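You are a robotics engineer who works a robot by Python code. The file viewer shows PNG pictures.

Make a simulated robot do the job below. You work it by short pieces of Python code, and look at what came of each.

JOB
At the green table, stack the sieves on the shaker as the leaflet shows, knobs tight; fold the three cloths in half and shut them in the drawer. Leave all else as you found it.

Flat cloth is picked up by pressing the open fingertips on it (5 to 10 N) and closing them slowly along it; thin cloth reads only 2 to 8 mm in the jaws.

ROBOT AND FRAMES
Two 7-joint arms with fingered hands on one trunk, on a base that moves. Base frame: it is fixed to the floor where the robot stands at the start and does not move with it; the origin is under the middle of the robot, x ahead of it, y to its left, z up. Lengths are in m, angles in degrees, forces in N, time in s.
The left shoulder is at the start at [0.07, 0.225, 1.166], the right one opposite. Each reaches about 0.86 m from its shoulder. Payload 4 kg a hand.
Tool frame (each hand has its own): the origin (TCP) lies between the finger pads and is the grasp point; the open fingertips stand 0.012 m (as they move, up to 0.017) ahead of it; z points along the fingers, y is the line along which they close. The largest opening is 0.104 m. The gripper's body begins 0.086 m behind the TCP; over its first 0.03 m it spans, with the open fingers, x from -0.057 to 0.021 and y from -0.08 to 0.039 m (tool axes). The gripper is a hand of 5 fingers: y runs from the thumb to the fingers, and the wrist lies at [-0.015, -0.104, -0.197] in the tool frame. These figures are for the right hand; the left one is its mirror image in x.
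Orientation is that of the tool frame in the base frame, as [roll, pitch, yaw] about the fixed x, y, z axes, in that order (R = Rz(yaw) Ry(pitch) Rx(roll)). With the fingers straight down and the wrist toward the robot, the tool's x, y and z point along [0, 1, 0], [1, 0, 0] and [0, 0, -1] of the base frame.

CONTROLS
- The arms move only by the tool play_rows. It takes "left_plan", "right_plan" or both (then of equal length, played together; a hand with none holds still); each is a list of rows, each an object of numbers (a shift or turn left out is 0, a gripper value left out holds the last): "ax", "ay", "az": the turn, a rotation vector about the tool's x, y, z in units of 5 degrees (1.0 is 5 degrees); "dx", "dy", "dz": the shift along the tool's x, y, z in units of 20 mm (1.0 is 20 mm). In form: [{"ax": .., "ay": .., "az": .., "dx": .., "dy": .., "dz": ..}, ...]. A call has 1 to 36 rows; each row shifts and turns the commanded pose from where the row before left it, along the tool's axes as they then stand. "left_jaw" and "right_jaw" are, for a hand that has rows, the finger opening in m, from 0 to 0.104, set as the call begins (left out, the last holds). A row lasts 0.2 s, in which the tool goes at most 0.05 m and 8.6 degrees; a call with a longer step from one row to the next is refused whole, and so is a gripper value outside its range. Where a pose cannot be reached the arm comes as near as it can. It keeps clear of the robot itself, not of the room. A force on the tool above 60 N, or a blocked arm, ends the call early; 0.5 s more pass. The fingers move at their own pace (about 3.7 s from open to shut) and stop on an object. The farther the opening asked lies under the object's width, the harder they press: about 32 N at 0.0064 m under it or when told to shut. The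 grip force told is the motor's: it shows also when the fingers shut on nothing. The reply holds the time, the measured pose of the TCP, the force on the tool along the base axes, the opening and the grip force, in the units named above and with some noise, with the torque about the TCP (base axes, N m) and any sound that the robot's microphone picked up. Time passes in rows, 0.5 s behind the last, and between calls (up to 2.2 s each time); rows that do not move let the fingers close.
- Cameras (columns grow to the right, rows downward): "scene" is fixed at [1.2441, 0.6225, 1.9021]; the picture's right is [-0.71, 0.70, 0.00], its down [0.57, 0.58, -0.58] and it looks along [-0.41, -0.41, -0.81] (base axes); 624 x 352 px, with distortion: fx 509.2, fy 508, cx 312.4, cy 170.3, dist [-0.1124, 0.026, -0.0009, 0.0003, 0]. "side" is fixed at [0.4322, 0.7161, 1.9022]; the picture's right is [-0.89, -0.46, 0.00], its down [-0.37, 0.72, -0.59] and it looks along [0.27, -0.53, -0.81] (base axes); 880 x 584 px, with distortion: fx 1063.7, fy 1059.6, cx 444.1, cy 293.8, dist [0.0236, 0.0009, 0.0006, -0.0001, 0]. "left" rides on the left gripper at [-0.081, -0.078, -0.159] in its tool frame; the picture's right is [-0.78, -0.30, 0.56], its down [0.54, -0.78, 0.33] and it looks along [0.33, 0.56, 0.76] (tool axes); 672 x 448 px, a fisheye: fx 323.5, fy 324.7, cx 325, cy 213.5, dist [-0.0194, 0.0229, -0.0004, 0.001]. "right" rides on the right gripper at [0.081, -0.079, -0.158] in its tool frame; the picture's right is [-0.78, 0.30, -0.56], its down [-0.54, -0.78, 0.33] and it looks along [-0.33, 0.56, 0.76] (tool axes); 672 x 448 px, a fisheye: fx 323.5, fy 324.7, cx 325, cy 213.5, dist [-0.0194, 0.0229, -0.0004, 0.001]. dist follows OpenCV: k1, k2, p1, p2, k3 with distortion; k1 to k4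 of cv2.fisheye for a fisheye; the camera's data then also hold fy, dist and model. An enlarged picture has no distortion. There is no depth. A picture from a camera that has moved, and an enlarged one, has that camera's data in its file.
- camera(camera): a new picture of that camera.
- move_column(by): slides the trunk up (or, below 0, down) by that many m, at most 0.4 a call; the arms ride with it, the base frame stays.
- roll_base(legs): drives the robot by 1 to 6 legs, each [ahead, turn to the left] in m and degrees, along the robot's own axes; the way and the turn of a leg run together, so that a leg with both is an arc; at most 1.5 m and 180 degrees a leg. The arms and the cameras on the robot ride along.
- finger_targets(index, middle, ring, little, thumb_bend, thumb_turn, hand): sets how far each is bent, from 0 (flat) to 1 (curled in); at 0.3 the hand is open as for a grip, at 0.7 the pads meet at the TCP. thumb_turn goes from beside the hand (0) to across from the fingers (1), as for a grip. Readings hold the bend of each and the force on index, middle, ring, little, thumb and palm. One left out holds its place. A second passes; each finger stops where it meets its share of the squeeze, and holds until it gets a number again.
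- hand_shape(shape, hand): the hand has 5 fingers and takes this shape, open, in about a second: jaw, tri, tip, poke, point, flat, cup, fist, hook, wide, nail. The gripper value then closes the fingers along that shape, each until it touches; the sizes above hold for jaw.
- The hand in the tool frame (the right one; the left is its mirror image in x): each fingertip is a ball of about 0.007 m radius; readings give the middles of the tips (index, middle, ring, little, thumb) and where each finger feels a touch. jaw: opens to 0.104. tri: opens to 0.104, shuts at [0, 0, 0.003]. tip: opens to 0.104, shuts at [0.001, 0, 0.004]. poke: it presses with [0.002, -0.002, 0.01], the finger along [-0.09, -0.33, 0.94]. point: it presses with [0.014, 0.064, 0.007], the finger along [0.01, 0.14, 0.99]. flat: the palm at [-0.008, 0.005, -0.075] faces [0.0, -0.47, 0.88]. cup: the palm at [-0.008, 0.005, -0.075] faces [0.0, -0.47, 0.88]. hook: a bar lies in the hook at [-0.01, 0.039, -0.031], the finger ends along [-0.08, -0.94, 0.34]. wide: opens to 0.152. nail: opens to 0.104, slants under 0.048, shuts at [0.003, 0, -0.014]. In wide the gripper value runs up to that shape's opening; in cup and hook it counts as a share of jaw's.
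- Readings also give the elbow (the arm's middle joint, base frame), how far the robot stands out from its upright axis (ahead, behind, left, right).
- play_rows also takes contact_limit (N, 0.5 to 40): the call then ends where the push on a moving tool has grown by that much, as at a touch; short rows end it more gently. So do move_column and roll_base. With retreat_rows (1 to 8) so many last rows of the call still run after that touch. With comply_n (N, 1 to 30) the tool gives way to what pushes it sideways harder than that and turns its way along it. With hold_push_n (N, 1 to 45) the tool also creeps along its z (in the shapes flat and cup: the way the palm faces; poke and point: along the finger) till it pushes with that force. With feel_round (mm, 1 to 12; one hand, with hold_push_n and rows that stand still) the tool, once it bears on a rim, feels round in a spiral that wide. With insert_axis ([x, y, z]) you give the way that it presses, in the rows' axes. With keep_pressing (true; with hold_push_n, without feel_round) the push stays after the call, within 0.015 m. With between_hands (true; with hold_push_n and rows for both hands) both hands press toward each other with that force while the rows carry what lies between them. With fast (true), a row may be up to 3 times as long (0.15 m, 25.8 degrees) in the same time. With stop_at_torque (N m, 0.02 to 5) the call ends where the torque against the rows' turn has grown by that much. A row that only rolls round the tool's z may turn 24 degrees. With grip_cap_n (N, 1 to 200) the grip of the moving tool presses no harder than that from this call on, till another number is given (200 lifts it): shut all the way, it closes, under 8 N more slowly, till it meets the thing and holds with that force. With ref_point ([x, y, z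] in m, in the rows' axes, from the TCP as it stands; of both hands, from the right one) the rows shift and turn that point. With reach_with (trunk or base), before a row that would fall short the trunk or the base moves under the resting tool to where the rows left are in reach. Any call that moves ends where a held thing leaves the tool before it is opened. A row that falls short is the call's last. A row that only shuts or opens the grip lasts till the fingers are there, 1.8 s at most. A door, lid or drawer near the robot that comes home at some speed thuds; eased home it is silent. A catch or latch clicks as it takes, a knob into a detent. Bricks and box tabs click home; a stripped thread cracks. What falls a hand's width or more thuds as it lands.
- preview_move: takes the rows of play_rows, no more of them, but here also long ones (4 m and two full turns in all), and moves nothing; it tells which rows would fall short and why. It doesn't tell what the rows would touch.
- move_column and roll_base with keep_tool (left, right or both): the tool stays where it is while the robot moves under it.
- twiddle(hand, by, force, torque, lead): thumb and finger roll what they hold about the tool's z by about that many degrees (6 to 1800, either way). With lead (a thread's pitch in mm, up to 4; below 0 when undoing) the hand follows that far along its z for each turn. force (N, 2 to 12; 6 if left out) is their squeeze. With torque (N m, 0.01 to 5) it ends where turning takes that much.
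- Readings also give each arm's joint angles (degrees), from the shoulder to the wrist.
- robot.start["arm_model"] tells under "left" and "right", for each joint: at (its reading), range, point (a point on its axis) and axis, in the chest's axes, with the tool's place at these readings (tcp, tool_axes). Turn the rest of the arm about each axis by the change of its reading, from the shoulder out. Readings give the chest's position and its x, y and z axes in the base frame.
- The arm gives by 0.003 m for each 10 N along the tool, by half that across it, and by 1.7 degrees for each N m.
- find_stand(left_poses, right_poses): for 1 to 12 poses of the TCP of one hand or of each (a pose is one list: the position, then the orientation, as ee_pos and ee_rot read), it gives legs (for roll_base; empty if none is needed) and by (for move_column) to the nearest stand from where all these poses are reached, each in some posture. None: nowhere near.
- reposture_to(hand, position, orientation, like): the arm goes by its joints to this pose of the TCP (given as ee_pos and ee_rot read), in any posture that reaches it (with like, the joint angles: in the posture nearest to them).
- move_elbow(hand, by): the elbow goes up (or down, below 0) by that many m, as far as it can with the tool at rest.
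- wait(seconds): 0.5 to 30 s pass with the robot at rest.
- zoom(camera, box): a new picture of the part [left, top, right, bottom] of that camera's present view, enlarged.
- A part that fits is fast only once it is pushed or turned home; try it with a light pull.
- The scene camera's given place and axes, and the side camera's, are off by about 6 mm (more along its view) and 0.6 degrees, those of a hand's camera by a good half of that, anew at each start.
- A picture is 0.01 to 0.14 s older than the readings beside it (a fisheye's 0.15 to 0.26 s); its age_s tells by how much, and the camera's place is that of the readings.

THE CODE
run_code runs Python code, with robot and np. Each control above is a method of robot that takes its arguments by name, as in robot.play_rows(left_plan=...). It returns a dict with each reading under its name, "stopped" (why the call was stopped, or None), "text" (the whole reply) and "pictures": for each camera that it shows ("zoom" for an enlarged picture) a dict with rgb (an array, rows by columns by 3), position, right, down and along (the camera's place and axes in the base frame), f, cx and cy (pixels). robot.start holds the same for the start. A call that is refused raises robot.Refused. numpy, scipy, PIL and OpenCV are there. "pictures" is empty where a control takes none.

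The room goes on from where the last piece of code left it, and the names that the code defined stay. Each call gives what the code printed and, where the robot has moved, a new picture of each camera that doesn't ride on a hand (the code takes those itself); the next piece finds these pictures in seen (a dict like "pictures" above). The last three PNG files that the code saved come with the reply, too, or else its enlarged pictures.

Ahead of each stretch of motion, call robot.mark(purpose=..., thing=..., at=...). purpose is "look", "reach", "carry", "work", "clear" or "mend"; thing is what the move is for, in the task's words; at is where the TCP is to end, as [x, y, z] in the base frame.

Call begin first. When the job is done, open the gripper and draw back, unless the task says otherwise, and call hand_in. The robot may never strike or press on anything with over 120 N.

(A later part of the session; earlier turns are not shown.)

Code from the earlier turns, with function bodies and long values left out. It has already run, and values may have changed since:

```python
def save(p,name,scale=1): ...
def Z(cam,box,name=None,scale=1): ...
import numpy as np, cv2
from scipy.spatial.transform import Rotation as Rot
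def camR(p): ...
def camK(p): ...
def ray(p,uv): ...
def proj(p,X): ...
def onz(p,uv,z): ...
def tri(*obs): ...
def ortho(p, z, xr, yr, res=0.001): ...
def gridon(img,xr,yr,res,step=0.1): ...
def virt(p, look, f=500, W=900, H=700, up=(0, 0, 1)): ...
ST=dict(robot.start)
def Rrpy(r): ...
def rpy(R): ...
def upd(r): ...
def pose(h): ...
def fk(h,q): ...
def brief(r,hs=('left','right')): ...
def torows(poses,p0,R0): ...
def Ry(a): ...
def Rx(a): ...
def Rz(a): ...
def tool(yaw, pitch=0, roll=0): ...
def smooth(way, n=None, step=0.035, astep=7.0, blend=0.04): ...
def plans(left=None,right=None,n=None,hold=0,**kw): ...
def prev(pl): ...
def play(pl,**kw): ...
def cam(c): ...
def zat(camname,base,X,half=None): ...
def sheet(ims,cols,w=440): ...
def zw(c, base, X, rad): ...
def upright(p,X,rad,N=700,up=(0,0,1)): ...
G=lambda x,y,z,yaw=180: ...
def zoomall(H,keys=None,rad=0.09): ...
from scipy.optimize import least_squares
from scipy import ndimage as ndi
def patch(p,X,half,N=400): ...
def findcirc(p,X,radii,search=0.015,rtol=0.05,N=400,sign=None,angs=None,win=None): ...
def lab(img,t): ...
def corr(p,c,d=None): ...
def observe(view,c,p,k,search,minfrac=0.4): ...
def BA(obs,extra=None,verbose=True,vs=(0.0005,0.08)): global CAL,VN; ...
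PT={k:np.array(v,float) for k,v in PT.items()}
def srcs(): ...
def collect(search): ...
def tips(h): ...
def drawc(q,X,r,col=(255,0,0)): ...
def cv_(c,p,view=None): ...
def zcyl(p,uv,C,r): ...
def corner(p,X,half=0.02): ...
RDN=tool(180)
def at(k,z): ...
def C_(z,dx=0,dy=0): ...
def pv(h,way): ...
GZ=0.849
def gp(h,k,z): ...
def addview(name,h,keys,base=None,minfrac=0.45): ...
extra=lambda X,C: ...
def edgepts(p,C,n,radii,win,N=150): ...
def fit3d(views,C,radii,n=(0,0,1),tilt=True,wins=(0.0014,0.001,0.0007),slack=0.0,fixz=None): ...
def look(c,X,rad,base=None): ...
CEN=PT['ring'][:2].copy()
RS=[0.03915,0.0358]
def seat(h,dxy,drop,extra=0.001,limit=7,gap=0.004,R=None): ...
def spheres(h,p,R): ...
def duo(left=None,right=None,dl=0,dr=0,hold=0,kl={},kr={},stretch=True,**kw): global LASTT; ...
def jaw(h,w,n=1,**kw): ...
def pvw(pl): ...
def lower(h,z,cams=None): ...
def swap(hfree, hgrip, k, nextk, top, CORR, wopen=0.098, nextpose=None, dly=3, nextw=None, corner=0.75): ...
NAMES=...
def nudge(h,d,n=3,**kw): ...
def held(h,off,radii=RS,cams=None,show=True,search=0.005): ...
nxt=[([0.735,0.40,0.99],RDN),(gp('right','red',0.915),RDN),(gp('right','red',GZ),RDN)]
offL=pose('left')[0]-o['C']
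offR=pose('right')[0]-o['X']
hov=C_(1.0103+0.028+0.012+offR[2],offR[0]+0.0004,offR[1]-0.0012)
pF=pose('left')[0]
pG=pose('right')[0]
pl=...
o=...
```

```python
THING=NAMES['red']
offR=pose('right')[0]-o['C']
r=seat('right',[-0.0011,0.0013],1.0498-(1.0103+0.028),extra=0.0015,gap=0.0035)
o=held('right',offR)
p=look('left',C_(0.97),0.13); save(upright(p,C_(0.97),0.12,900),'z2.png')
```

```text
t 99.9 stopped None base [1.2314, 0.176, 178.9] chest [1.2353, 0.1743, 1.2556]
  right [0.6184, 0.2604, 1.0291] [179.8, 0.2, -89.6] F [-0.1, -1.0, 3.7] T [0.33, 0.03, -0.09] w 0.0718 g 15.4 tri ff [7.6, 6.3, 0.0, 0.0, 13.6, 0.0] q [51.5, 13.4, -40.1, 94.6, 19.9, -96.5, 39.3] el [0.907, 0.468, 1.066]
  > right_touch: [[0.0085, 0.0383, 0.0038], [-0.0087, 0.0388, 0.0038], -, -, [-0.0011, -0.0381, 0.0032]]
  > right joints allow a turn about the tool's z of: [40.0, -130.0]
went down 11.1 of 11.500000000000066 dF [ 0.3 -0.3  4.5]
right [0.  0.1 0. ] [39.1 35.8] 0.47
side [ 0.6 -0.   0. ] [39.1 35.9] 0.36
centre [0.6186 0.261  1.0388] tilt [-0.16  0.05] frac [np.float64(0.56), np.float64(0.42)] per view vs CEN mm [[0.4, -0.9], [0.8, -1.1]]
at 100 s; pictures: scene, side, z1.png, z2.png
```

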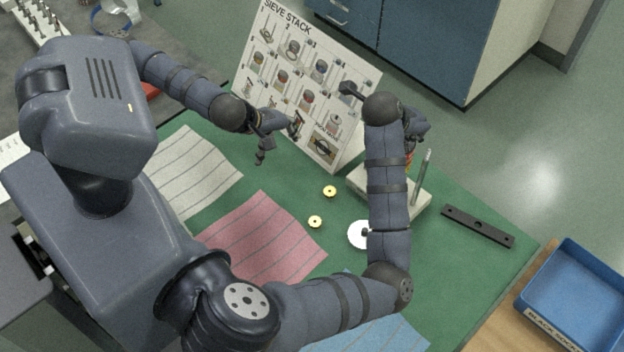

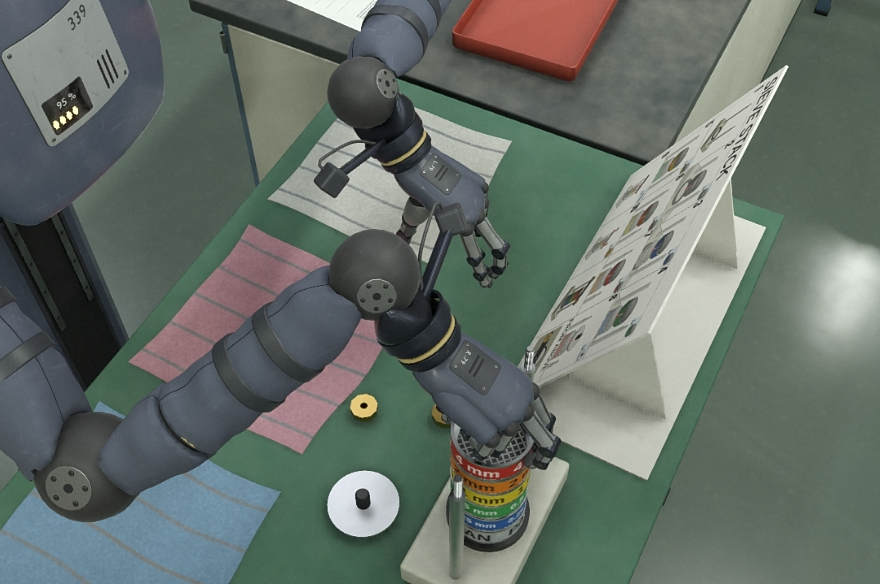

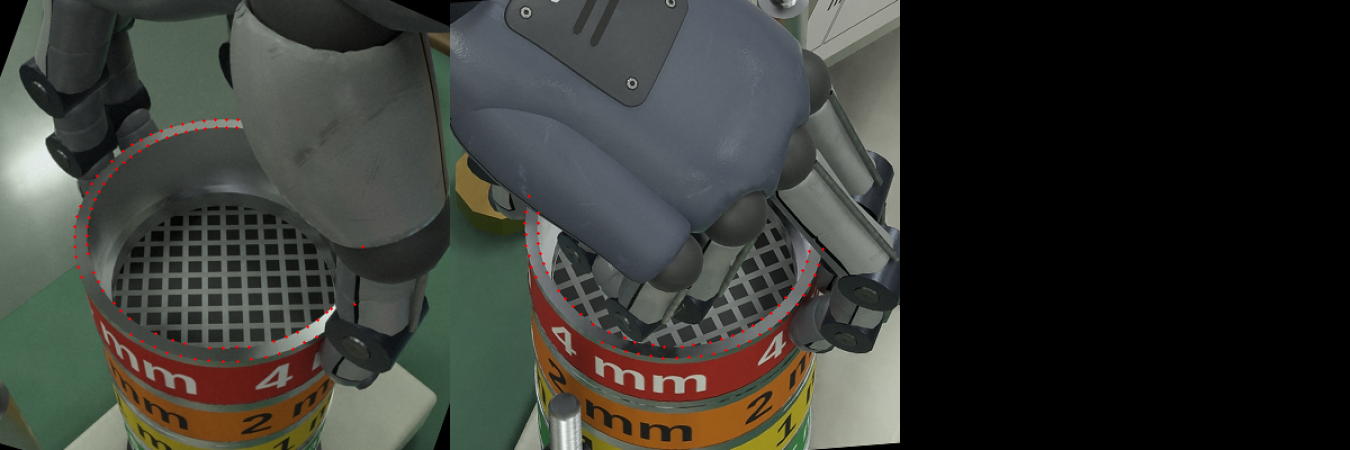

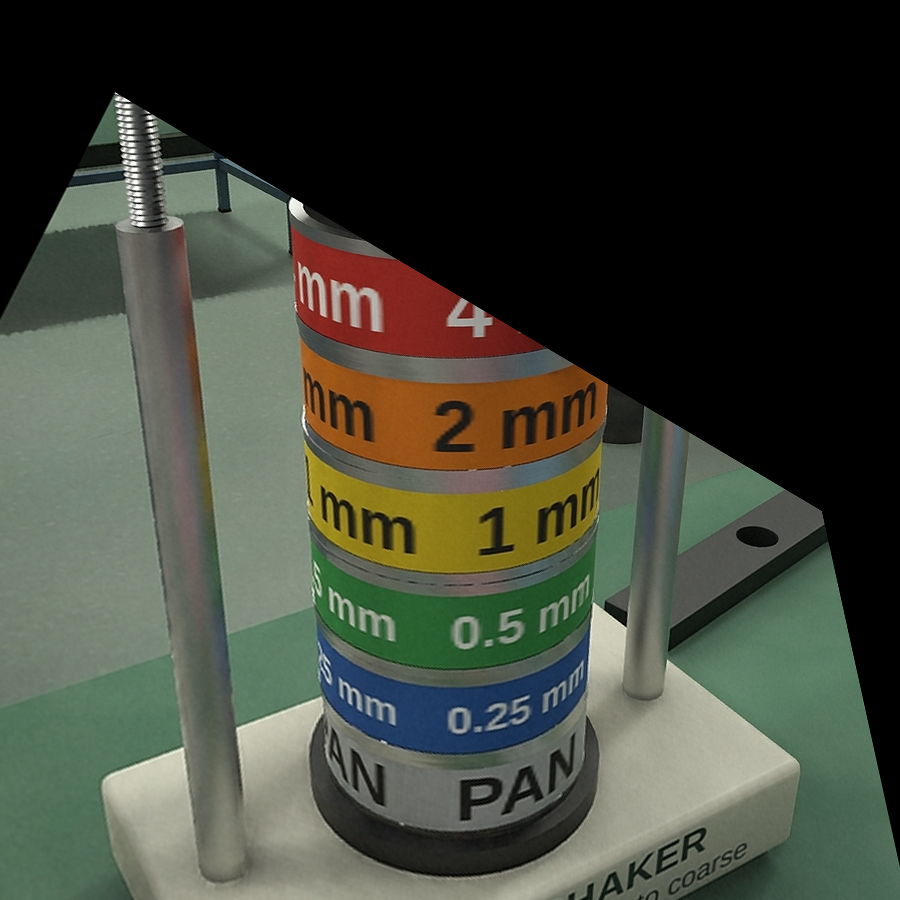

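```python
robot.mark(purpose='clear',thing=NAMES['red'],at=[0.618,0.26,1.115])
r=jaw('right',0.094)
d=PT['barB']-PT['barA']; byaw=np.degrees(np.arctan2(d[1],d[0]))+90; RB=tool(byaw); print(byaw)
barC=(PT['barA']+PT['barB']+PT['barC'])/3
pF=pose('right')[0]
pl=duo(right=[([pF[0],pF[1],1.125],RDN),([0.55,0.475,1.11],RB),(np.r_[barC[:2],0.90],RB),(np.r_[barC[:2],0.85],RB)],
       left=[(at('lid',0.905)+[0,0.0012,0],RDN),(at('lid',0.849)+[0,0.0012,0],RDN)],dl=7,step=0.04,kl=dict(blend=0.025,step=0.036),kr=dict(blend=0.045))
# the right fingers stay wide until they are above the red sieve
if pvw(pl):
    robot.mark(purpose='reach',thing='lid and bar',at=at('lid',0.849).tolist())
    r=play(pl,left_jaw=0.04)
    H9={'left':cam('left'),'right':cam('right')}
    save(np.hstack([H9['left']['rgb'],H9['right']['rgb']]),'z1.png')
    print(r['left_fingertips'])
    n9=addview('L9','left',['lid'],H9['left'])+addview('R9','right',['barA','barB','barC'],H9['right'])
```

```text
t 102.2 stopped None base [1.2314, 0.176, 178.9] chest [1.2348, 0.1743, 1.2555]
  right [0.6181, 0.26, 1.0291] [179.8, 0.2, -89.6] F [-0.1, -1.2, -0.3] T [0.39, 0.02, -0.07] w 0.0938 g 0.0 tri ff [0.0, 0.0, 0.0, 0.0, 0.0, 0.0] q [51.5, 13.3, -40.1, 94.6, 19.9, -96.6, 39.3] el [0.906, 0.468, 1.066]
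  > left_mean force: [-1.05, -0.59, 0.27]
  > right_mean force: [-0.09, -1.21, -0.12]
  > right joints allow a turn about the tool's z of: [40.0, -130.0]
192.9530213239559
rows 17 least gap between hands 0.118
['every row is in reach']
t 106.2 stopped None base [1.2314, 0.176, 178.9] chest [1.2349, 0.1748, 1.2562]
  left [0.7478, 0.3037, 0.8491] [-179.9, -0.2, -90.2] F [0.0, -0.2, 0.2] T [-0.16, 0.12, -0.01] w 0.0404 g 0.0 tri ff [0.1, 0.0, 0.0, 0.1, 0.0, 0.0] q [58.7, -1.2, -92.7, 83.6, 21.9, -84.7, 91.1] el [0.8811, -0.018, 1.084]
  right [0.533, 0.4797, 0.8476] [180.0, -0.2, -77.3] F [0.3, -1.6, 0.7] T [0.18, -0.08, -0.08] w 0.0938 g 0.1 tri ff [0.0, 0.0, 0.1, 0.0, 0.0, 0.0] q [45.2, 24.1, -27.2, 53.8, 41.8, -54.7, -10.1] el [0.942, 0.531, 1.054]
  > left joints allow a turn about the tool's z of: [70.0, -40.0]
  > right joints allow a turn about the tool's z of: [90.0, -30.0]
[[-0.0084, 0.0274, 0.0036], [0.0093, 0.0268, 0.0027], [0.0246, -0.007, -0.055], [0.0371, -0.0081, -0.0612], [0.0, -0.028, 0.0035]]
L9 lid [0.9 2.1 0. ] [38.8] 0.54
R9 barA [0.6 1.  0. ] [4.9] 0.84
R9 barC [1.  0.2 0. ] [9.5] 0.92
at 106 s; pictures: scene, side, z1.png
```

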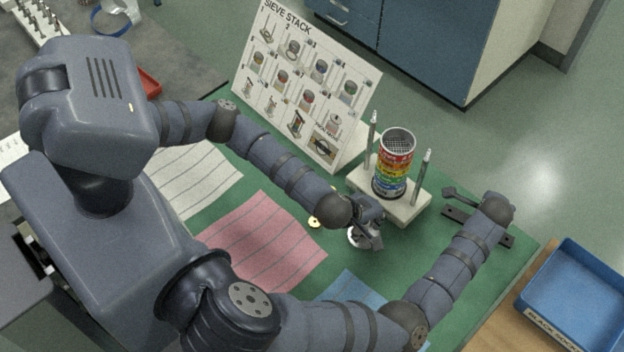

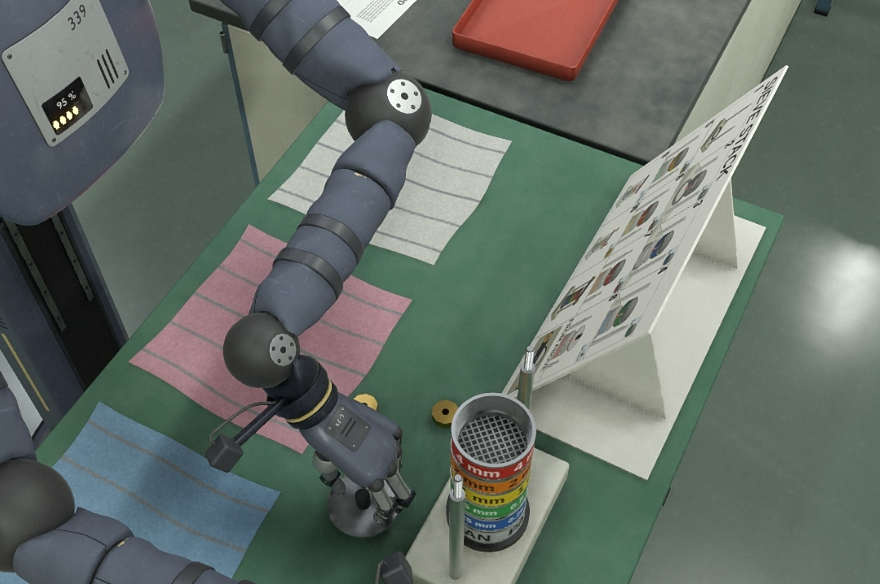

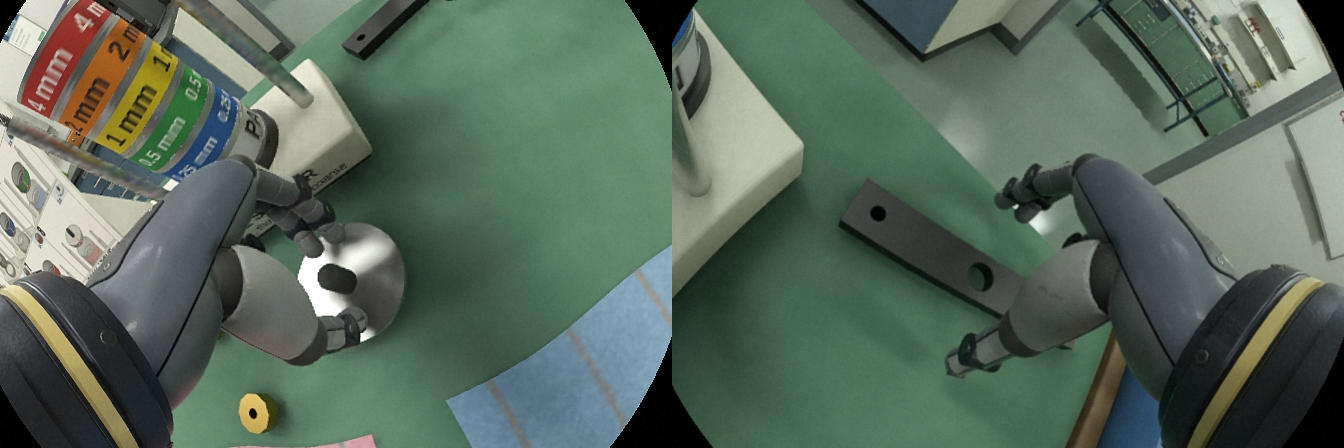

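```python
vs=[look(c,C_(1.039),0.065) for c in ('side','scene')]
o=fit3d(vs,C_(1.0385,0.0005,-0.001),RS,slack=0.0002); TOP=o['C'].copy(); print('red rim',TOP,o['tilt'],o['frac'],o['off'],(TOP[:2]-CEN)*1000)
for k in ('postR','postL'):
    ob=[]
    for c in ('side','scene'):
        p=look(c,PT[k+'tip'],0.05); q=findcirc(p,PT[k+'tip']+[0,0.0003,-0.0008],[0.0030],search=0.0025,rtol=0.15,N=200); ob.append((p,proj(p,q['X']))); print(k,c,q['X'],q['r'],q['frac'])
    X,e=tri(*ob); print(k,X,e); PT[k+'T']=X
robot.mark(purpose='reach',thing='lid and bar',at=[barC[0],barC[1],0.834])
p,R=pose('right'); tgt=np.array([0.5324,0.4794,0.8345])
way=[(p+(tgt-p)*s,RB) for s in (0.15,0.35,0.55,0.75,0.9,1.0)]
r=play(dict(left_plan=[dict(dx=0.0)]*6,right_plan=torows(way,p,R)),left_jaw=0.0,right_jaw=0.05,grip_cap_n=12,contact_limit=8)
print(r['left_fingertips'],r['right_fingertips'])
save(np.hstack([cam('left')['rgb'],cam('right')['rgb']]),'z1.png')
```

```text
red rim [0.6186 0.26   1.0383] [ 0.1751 -0.0009] [np.float64(0.96), np.float64(0.94)] [[-0.0001  0.0002]
 [ 0.0001 -0.0002]] [ 0.6971 -2.037 ]
postR side [0.6176 0.1866 1.0749] [0.003] 0.8333333333333334
postR scene [0.6178 0.1859 1.0749] [0.0031] 1.0
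postR [0.6177 0.186  1.0746] [0.0003128944630002939, 0.00031289446300020136]
postL side [0.617  0.3364 1.0752] [0.003] 0.9777777777777777
postL scene [0.6174 0.336  1.0752] [0.003] 1.0
postL [0.6171 0.3361 1.0748] [0.0001624860316095985, 0.00016248603160955]
t 107.8 stopped None base [1.2314, 0.176, 178.9] chest [1.2346, 0.1746, 1.2561]
  left [0.7478, 0.3033, 0.8489] [-179.9, -0.1, -90.2] F [0.3, -0.7, 0.9] T [-0.11, 0.12, -0.04] w 0.0076 g 8.3 tri ff [3.2, 6.3, 0.1, 0.0, 7.5, 0.1] q [58.7, -1.1, -92.7, 83.7, 22.0, -84.7, 91.1] el [0.881, -0.019, 1.084]
  right [0.5321, 0.4801, 0.8347] [180.0, -0.2, -77.3] F [1.1, -1.5, 0.7] T [0.28, 0.07, -0.08] w 0.049 g 0.1 tri ff [0.1, 0.1, 0.0, 0.0, 0.0, 0.1] q [45.1, 23.4, -27.2, 51.3, 42.0, -52.8, -11.4] el [0.941, 0.527, 1.053]
  > left_touch: [[-0.0043, 0.0039, 0.0043], [0.006, 0.0075, 0.0043], -, -, [0.0011, -0.0084, 0.0031]]
  > left joints allow a turn about the tool's z of: [70.0, -40.0]
  > right joints allow a turn about the tool's z of: [90.0, -30.0]
[[-0.0097, 0.0063, 0.0037], [0.0077, 0.0097, 0.0036], [0.0245, -0.0067, -0.0579], [0.036, -0.0077, -0.0638], [-0.0007, -0.0133, 0.0033]] [[0.0086, 0.0315, 0.0048], [-0.0084, 0.0321, 0.0041], [-0.0253, -0.0075, -0.056], [-0.0359, -0.0083, -0.0625], [0.0008, -0.0328, 0.0031]]
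at 108 s; pictures: scene, side, z1.png
```

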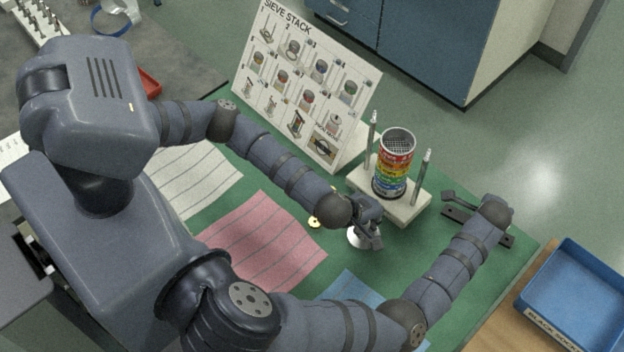

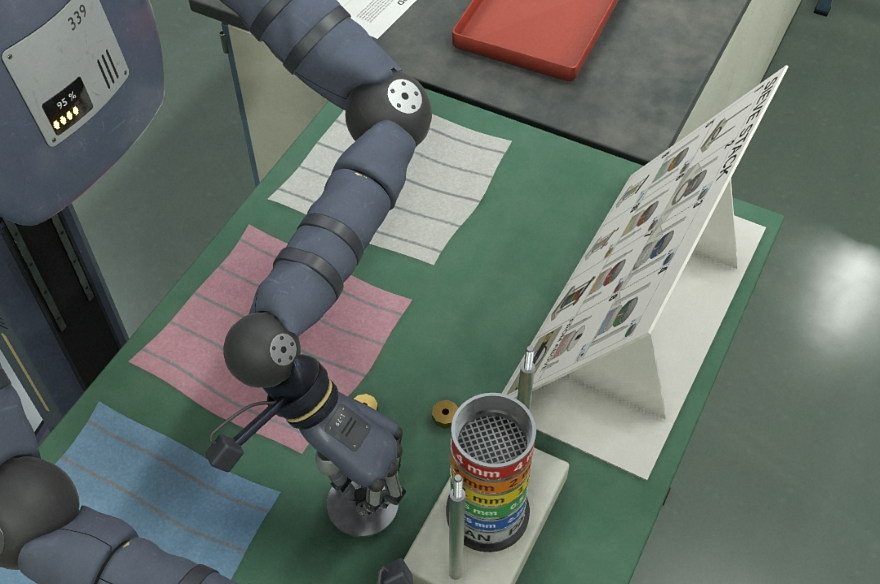

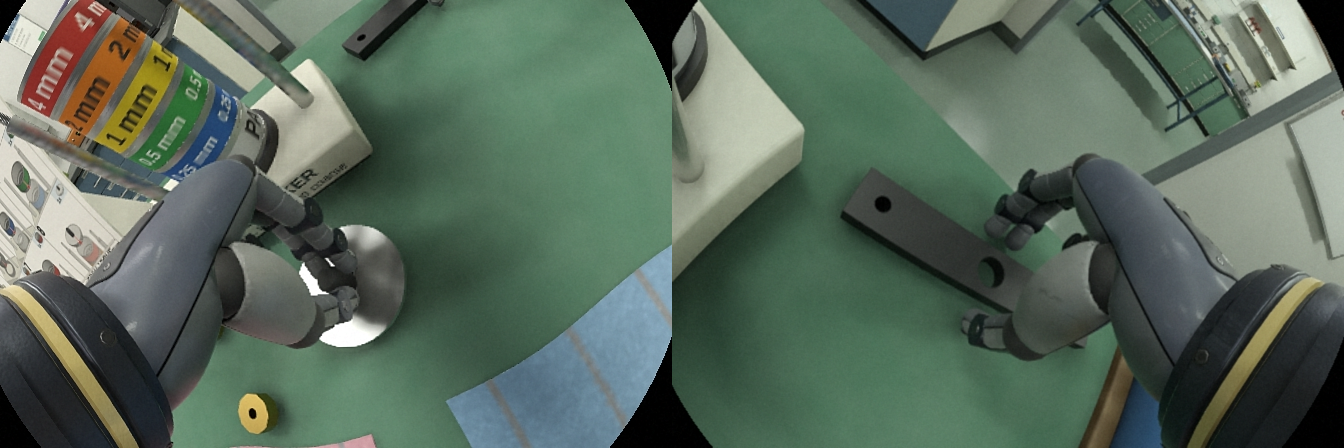

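```python
RL=[0.0392]
o=findcirc(look('left',PT['lid'],0.065),PT['lid'],RL,search=0.006,rtol=0.02,N=300)
offL=pose('left')[0]-o['X']; print(offL,o['frac'],o['r'])
hov=np.array([0.6183+offL[0]+0.0008,0.2604+offL[1]+0.0017,1.0383+0.004+0.012+offL[2]])
pG=pose('left')[0]; pR,RR_=pose('right')
pl=duo(left=[([pG[0],pG[1],0.90],RDN),([0.735,hov[1],hov[2]+0.025],RDN),([hov[0],hov[1],hov[2]+0.02],RDN),(hov,RDN)],step=0.036,blend=0.045)
n=len(pl['left_plan']); pl['right_plan']=torows([(pR-[0,0,0.0008],RR_)],pR,RR_)+[dict(dx=0.0)]*(n-1)
if pvw(pl):
    robot.mark(purpose='carry',thing='lid',at=hov.tolist())
    r=play(pl,right_jaw=0.0,grip_cap_n=20)
    print(r['left_fingertips'],r['right_fingertips'])
    o=held('left',offL,radii=RL,search=0.007)
```

```text
[-0.0028  0.0005  0.0148] 0.6333333333333333 [0.0388]
rows 12 least gap between hands 0.097
['every row is in reach']
t 110.8 stopped None base [1.2314, 0.176, 178.9] chest [1.2346, 0.1746, 1.256]
  left [0.6166, 0.262, 1.0695] [-180.0, 0.0, -89.7] F [0.8, 1.2, -0.3] T [-0.25, 0.18, 0.19] w 0.0039 g 19.9 tri ff [0.0, 18.5, 0.0, 0.0, 20.7, 0.0] q [83.4, 2.5, -78.6, 75.4, 45.6, -87.0, 70.9] el [0.833, -0.039, 1.222]
  right [0.5322, 0.4799, 0.8332] [180.0, -0.2, -77.3] F [1.5, -1.0, 0.0] T [0.21, 0.14, -0.21] w 0.0253 g 20.2 tri ff [10.0, 9.5, 0.2, 0.0, 19.4, 0.1] q [45.1, 23.3, -27.2, 51.1, 42.0, -52.6, -11.5] el [0.941, 0.526, 1.052]
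  > left_touch: [-, [0.0088, 0.0061, 0.0044], -, -, [-0.0019, -0.0038, 0.0019]]
  > right_touch: [[0.008, 0.0158, 0.0034], [-0.0096, 0.0161, 0.0037], -, -, [0.0005, -0.0157, 0.0033]]
  > left joints allow a turn about the tool's z of: [110.0, -60.0]
  > right joints allow a turn about the tool's z of: [90.0, -30.0]
[[-0.0068, 0.0028, 0.0029], [0.0123, 0.0092, 0.0051], [0.025, -0.0041, -0.066], [0.037, -0.0064, -0.0697], [-0.0053, -0.0074, 0.0015]] [[0.0081, 0.0203, 0.0036], [-0.0093, 0.0199, 0.0034], [-0.0254, -0.0039, -0.0663], [-0.0376, -0.0059, -0.0711], [-0.0002, -0.0214, 0.003]]
left [ 0.9 -3.   0. ] [39.5] 0.33
side [-1.8 -1.7  0. ] [38.] 0.37
scene [ 2.6 -4.4  0. ] [39.2] 0.32
centre [0.6199 0.2566 1.0508] tilt [-2.12  1.69] frac [np.float64(0.45), np.float64(0.29), np.float64(0.41)] per view vs CEN mm [[2.2, -4.8], [1.9, -5.0], [1.8, -6.4]]
at 111 s; pictures: scene, side, z1.png
```

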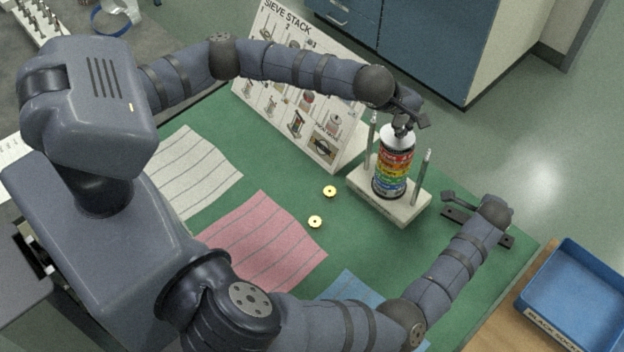

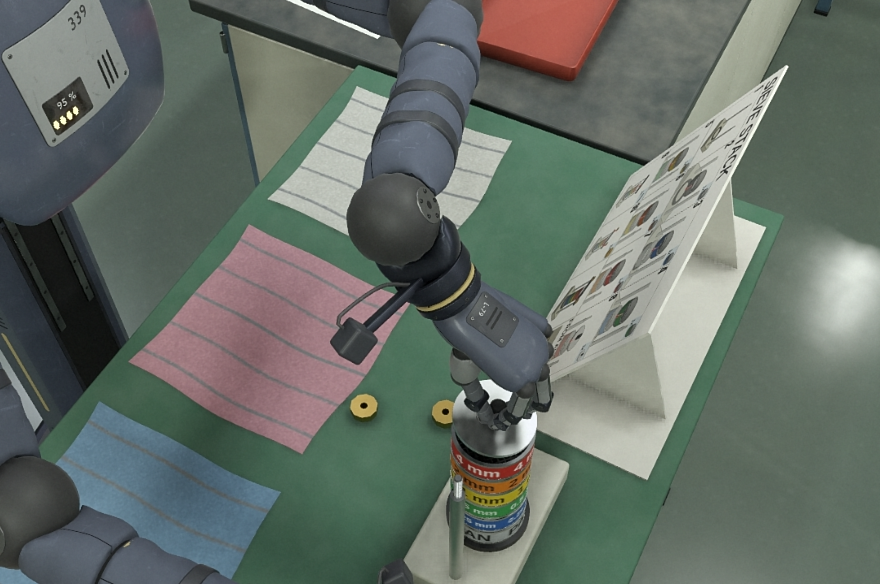

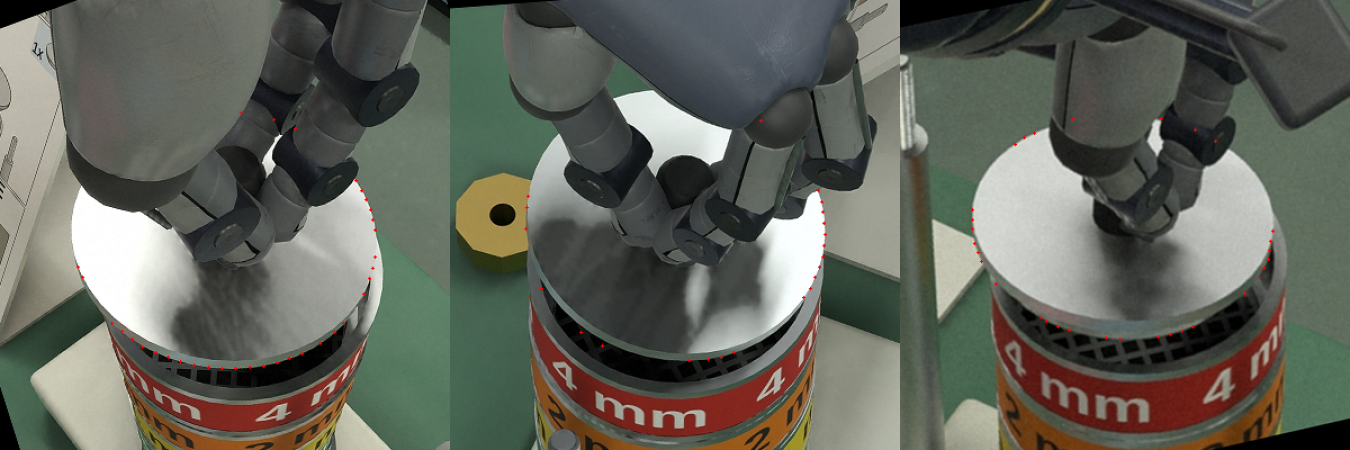

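```python
X=np.array([0.6199,0.2566,1.053])
vs=[look(c,X,0.06) for c in ('left','side','scene')]
def brightedge(p,C,n,r,win,N=120):
    n=np.array(n)/np.linalg.norm(n); a=np.cross([0,1,0],n); a/=np.linalg.norm(a); b=np.cross(n,a)
    T=np.linspace(0,2*np.pi,N,endpoint=False); U=np.outer(np.cos(T),a)+np.outer(np.sin(T),b)
    g=ndi.gaussian_filter(p['rgb'].astype(float).mean(2),1.0); o=np.linspace(-win,win,81)
    uv=proj(p,(C+U[:,None,:]*(r+o)[None,:,None]).reshape(-1,3)).reshape(N,len(o),2)
    I=ndi.map_coordinates(g,[uv[...,1],uv[...,0]],order=1); G=-np.gradient(ndi.gaussian_filter1d(I,1,axis=1),axis=1); out=[]
    for i in range(N):
        if I[i,:6].min()<110: continue
        th=max(1.2,0.35*G[i].max()); js=[j for j in range(2,79) if G[i,j]>th and G[i,j]>=G[i,j-1] and G[i,j]>=G[i,j+1]]
        if js: out.append(uv[i,js[0]])
    return np.array(out)
def fitdisc(vs,X,r,wins=(0.007,0.004,0.002),slack=0.0004,hoff=None):
    v=np.r_[X,0,0,np.zeros(2*len(vs))]
    for win in wins:
        E=[brightedge(p,v[:3],np.r_[v[3:5],1],r,win) for p in vs]; D=[ray(p,e) for p,e in zip(vs,E)]
        def res(v):
            nn=np.r_[v[3:5],1.]; out=[]
            for i,(p,d) in enumerate(zip(vs,D)):
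                c=v[:3]+np.r_[v[5+2*i:7+2*i],0]; t=((c-p['position'])@nn)/(d@nn); out.append(np.linalg.norm(p['position']+d*t[:,None]-c,axis=1)-r)
            return out
        for s in (0.001,0.0002):
            f=lambda v:np.r_[0.4*(lambda e:np.sign(e)*np.sqrt(np.log1p(e*e)))(np.concatenate(res(v))/s),v[5:]/slack]
            v=least_squares(f,v,x_scale=0.001).x
    vis=[]
    for p,e,rr in zip(vs,E,res(v)):
        q=upright(p,v[:3],r*1.4,500)
        for u,x in zip(proj(q,p['position']+ray(p,e)),rr): cv2.circle(q['rgb'],(int(round(u[0])),int(round(u[1]))),1,(255,0,0) if abs(x)<0.0003 else (0,0,255),-1)
        vis.append(q['rgb'])
    save(sheet(vis,3,500),'z1.png')
    print('centre',v[:3],'tilt',np.degrees(v[3:5]).round(2),'per view vs CEN',((v[:2]+v[5:].reshape(-1,2)-CEN)*1000).round(1).tolist())
    return v
v=fitdisc(vs,X,0.0392)
```

```text
centre [0.62   0.2566 1.0539] tilt [-6.93 -1.33] per view vs CEN [[2.6, -4.5], [1.7, -5.5], [1.7, -6.3]]
at 111 s; pictures: z1.png
```

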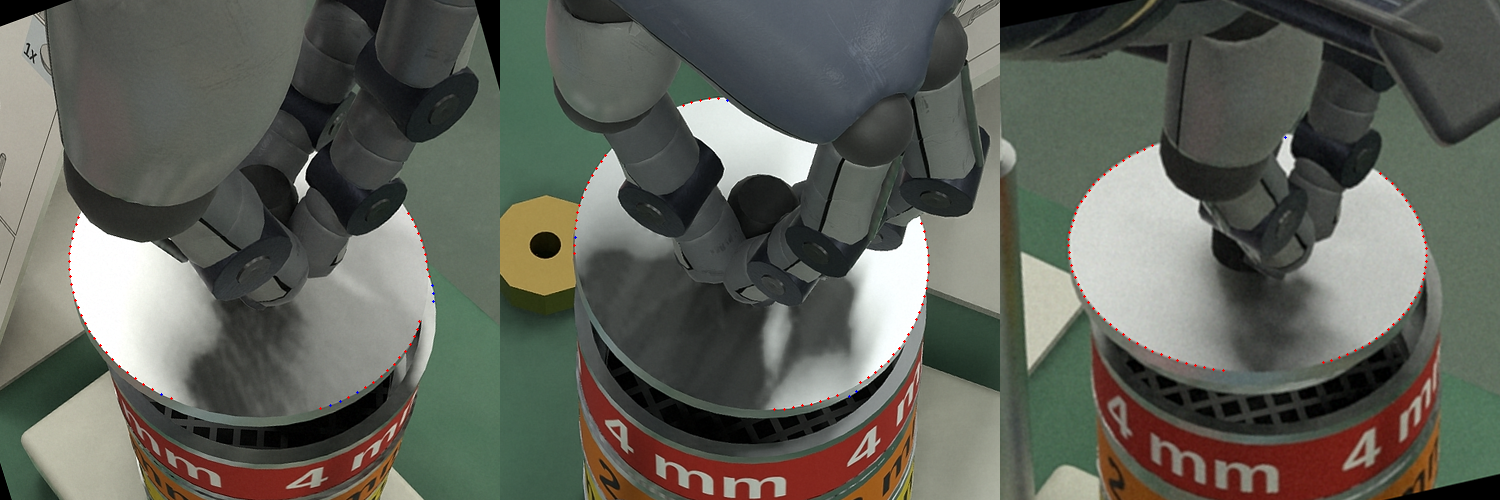

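```python
def level(h,C,tiltxy,Cnew,n=3,yaw=0):
    p,R=pose(h); nn=np.r_[tiltxy,1.]; nn/=np.linalg.norm(nn); ax=np.cross(nn,[0,0,1.]); rv=(Rot.from_euler('z',yaw,degrees=True)*Rot.from_rotvec(ax)).as_rotvec()
    way=[]
    for i in range(1,n+1):
        Q=Rot.from_rotvec(rv*i/n).as_matrix(); way.append((C+(np.array(Cnew)-C)*i/n+Q@(p-C),Q@R))
    return way
C=np.array([0.6196,0.2561,1.0539])
way=level('left',C,v[3:5],[0.6183,0.2604,1.0545])
robot.mark(purpose='carry',thing='lid',at=way[-1][0].tolist())
r=play({'left_plan':torows(way,*pose('left'))})
X=np.array([0.6183,0.2604,1.0545]); vs=[look(c,X,0.06) for c in ('left','side','scene')]
v=fitdisc(vs,X,0.0392,wins=(0.004,0.003,0.002))
```

```text
t 111.6 stopped stopped in row 3 (left hand): the held thing left the tool; the commanded pose is now the measured one base [1.2314, 0.176, 178.9] chest [1.2345, 0.1747, 1.256]
  left [0.6169, 0.2662, 1.0706] [174.2, -0.8, -89.6] F [-2.2, -1.1, 0.5] T [0.15, -0.04, -0.1] w 0.0 g 4.7 tri ff [0.0, 0.1, 0.1, 0.1, 0.1, 0.0] q [83.2, 2.8, -80.9, 79.3, 40.0, -87.0, 74.7] el [0.833, -0.04, 1.22]
  > right_touch: [[0.0075, 0.0164, 0.004], [-0.0091, 0.0156, 0.0045], -, -, [-0.0002, -0.0158, 0.0038]]
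  > left joints allow a turn about the tool's z of: [120.0, -60.0]
  > stopped in row 3 (left hand): the held thing left the tool; the commanded pose is now the measured one
centre [0.6259 0.2548 1.043 ] tilt [ 1.61 -1.06] per view vs CEN [[8.0, -6.9], [7.9, -7.1], [8.0, -7.6]]
at 112 s; pictures: scene, side, z1.png
```

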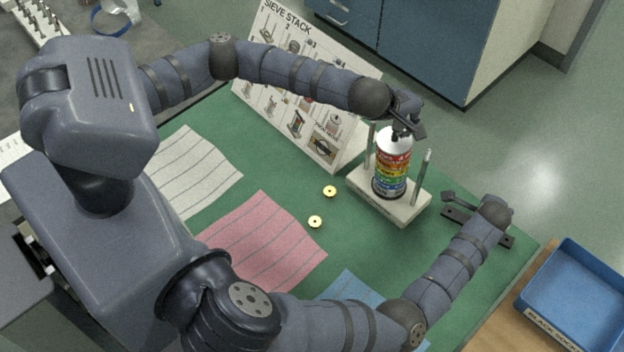

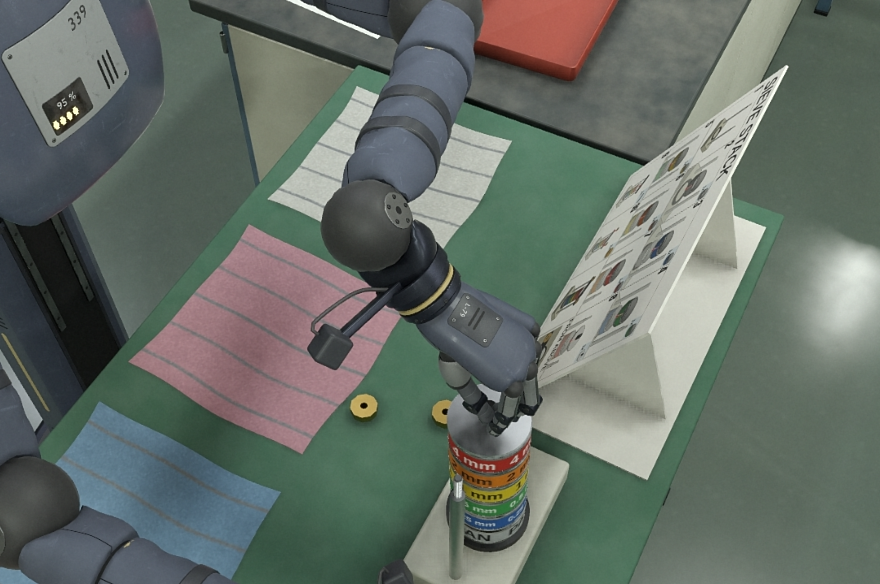

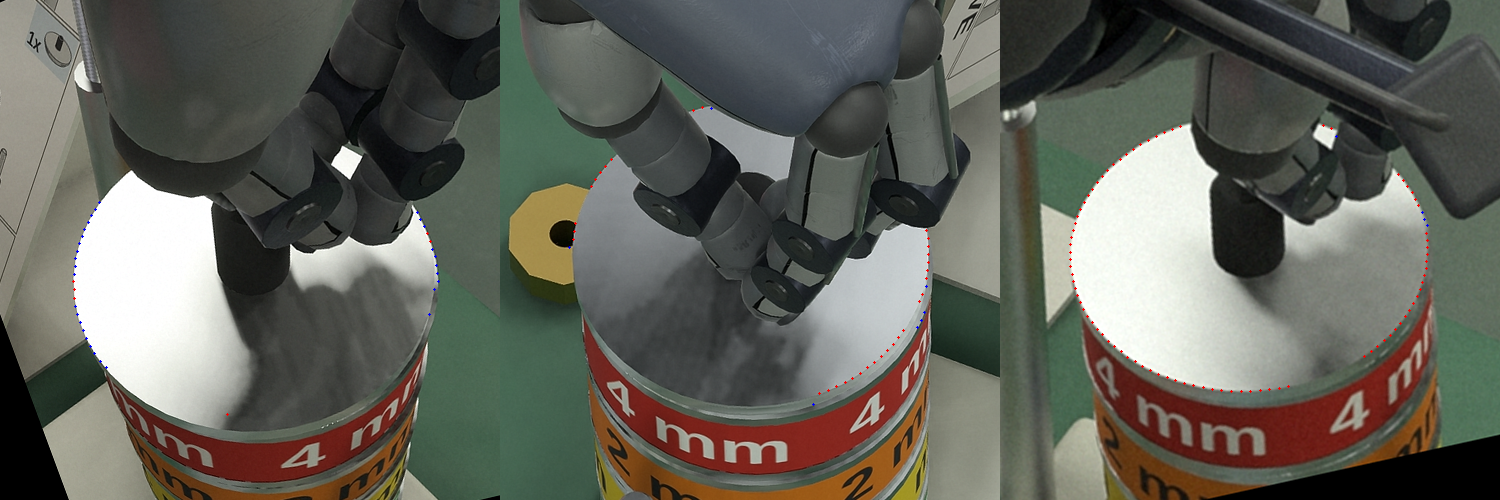

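```python
X=np.array([0.622,0.258,1.043]); vs=[look(c,X,0.06) for c in ('left','side','scene')]
v=fitdisc(vs,X,0.0392,wins=(0.007,0.004,0.002))
ims=[upright(look(c,C_(0.96),0.14),C_(0.96),0.13,750)['rgb'] for c in ('side','scene')]
save(np.hstack(ims),'z2.png')
```

```text
centre [0.626  0.2548 1.0428] tilt [ 1.68 -0.99] per view vs CEN [[8.0, -7.0], [8.0, -7.2], [8.0, -7.6]]
at 112 s; pictures: z1.png, z2.png
```

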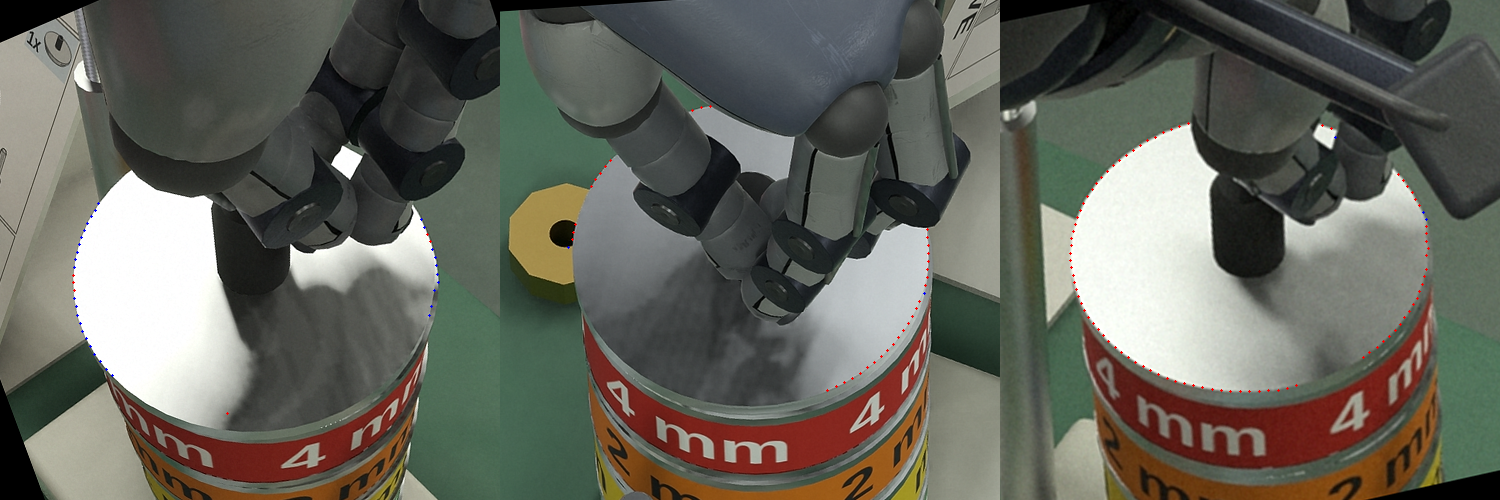

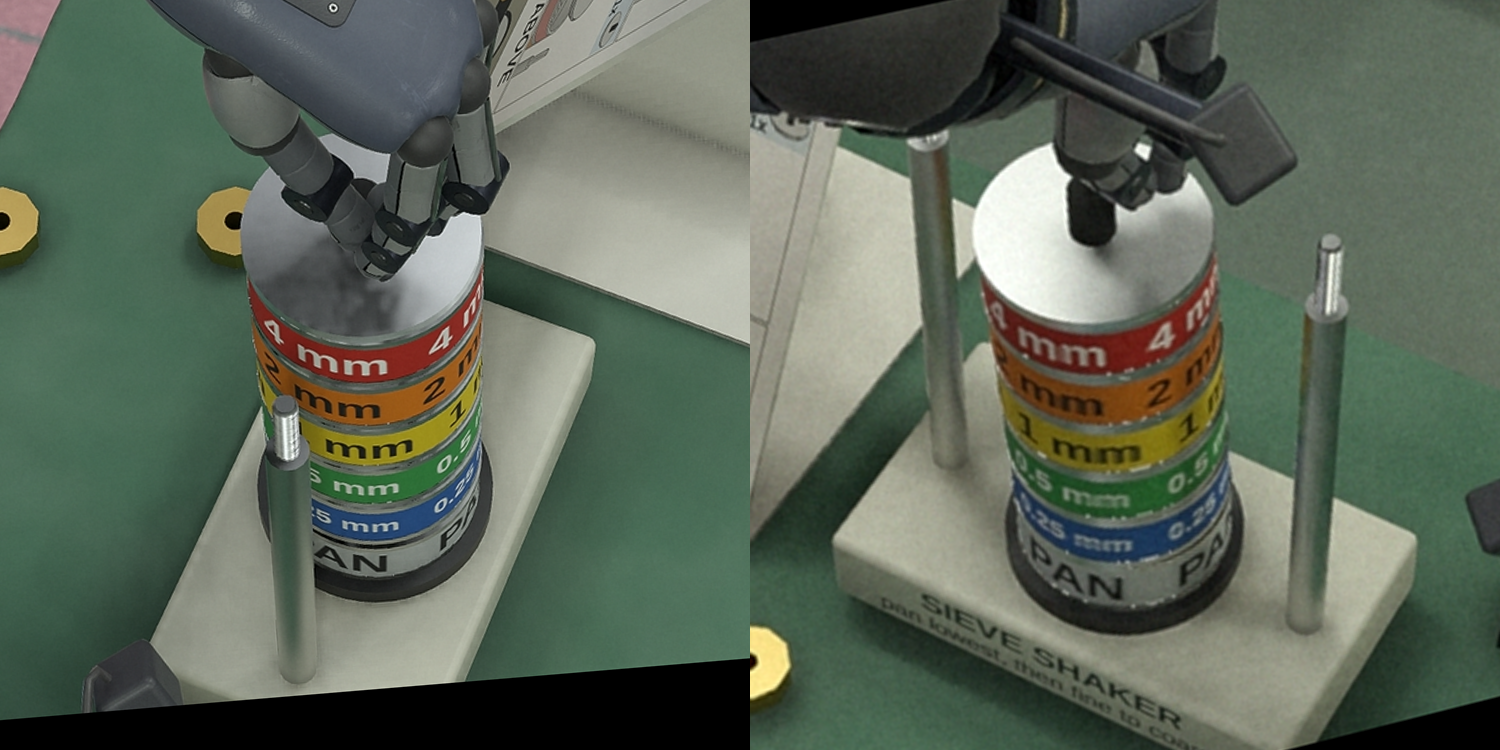

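```python
robot.mark(purpose='mend',thing='lid',at=ST['left_ee_pos'])
r=upd(robot.wait(seconds=0.6)); brief(r,['left']); print(tips('left'))
X=np.array([0.622,0.258,1.043]); vs=[look(c,X,0.06) for c in ('left','side','scene')]
v=fitdisc(vs,X,0.0392,wins=(0.007,0.004,0.002))
ims=[upright(look(c,C_(0.96),0.14),C_(0.96),0.13,750)['rgb'] for c in ('side','scene')]
save(np.hstack(ims),'z2.png')
```

```text
t 112.3 stopped None base [1.2314, 0.176, 178.9] chest [1.2346, 0.1748, 1.256]
  left [0.617, 0.2665, 1.0709] [174.3, -0.9, -89.7] F [-1.5, -1.0, 0.7] T [0.19, 0.0, -0.13] w 0.0 g 4.7 tri ff [0.1, 2.0, 0.1, 0.0, 0.0, 0.0] q [83.3, 2.7, -80.9, 79.2, 40.1, -87.1, 74.7] el [0.833, -0.04, 1.221]
  > left_mean force: [-1.42, -1.01, 0.7]
  > left_touch: [-, [0.0086, -0.0029, 0.0046], -, -, -]
  > right_mean force: [1.41, -0.77, 0.08]
  > right_touch: [[0.0072, 0.0162, 0.0034], [-0.0091, 0.0168, 0.0041], -, -, [-0.0002, -0.0162, 0.0036]]
[[0.6126 0.2759 1.0672]
 [0.6149 0.2574 1.068 ]
 [0.6292 0.2428 1.1313]
 [0.6308 0.2324 1.1374]
 [0.6231 0.2679 1.068 ]]
centre [0.6257 0.2548 1.0427] tilt [ 1.66 -1.36] per view vs CEN [[8.0, -6.1], [7.6, -7.5], [7.5, -8.2]]
at 112 s; pictures: scene, side, z1.png, z2.png
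```

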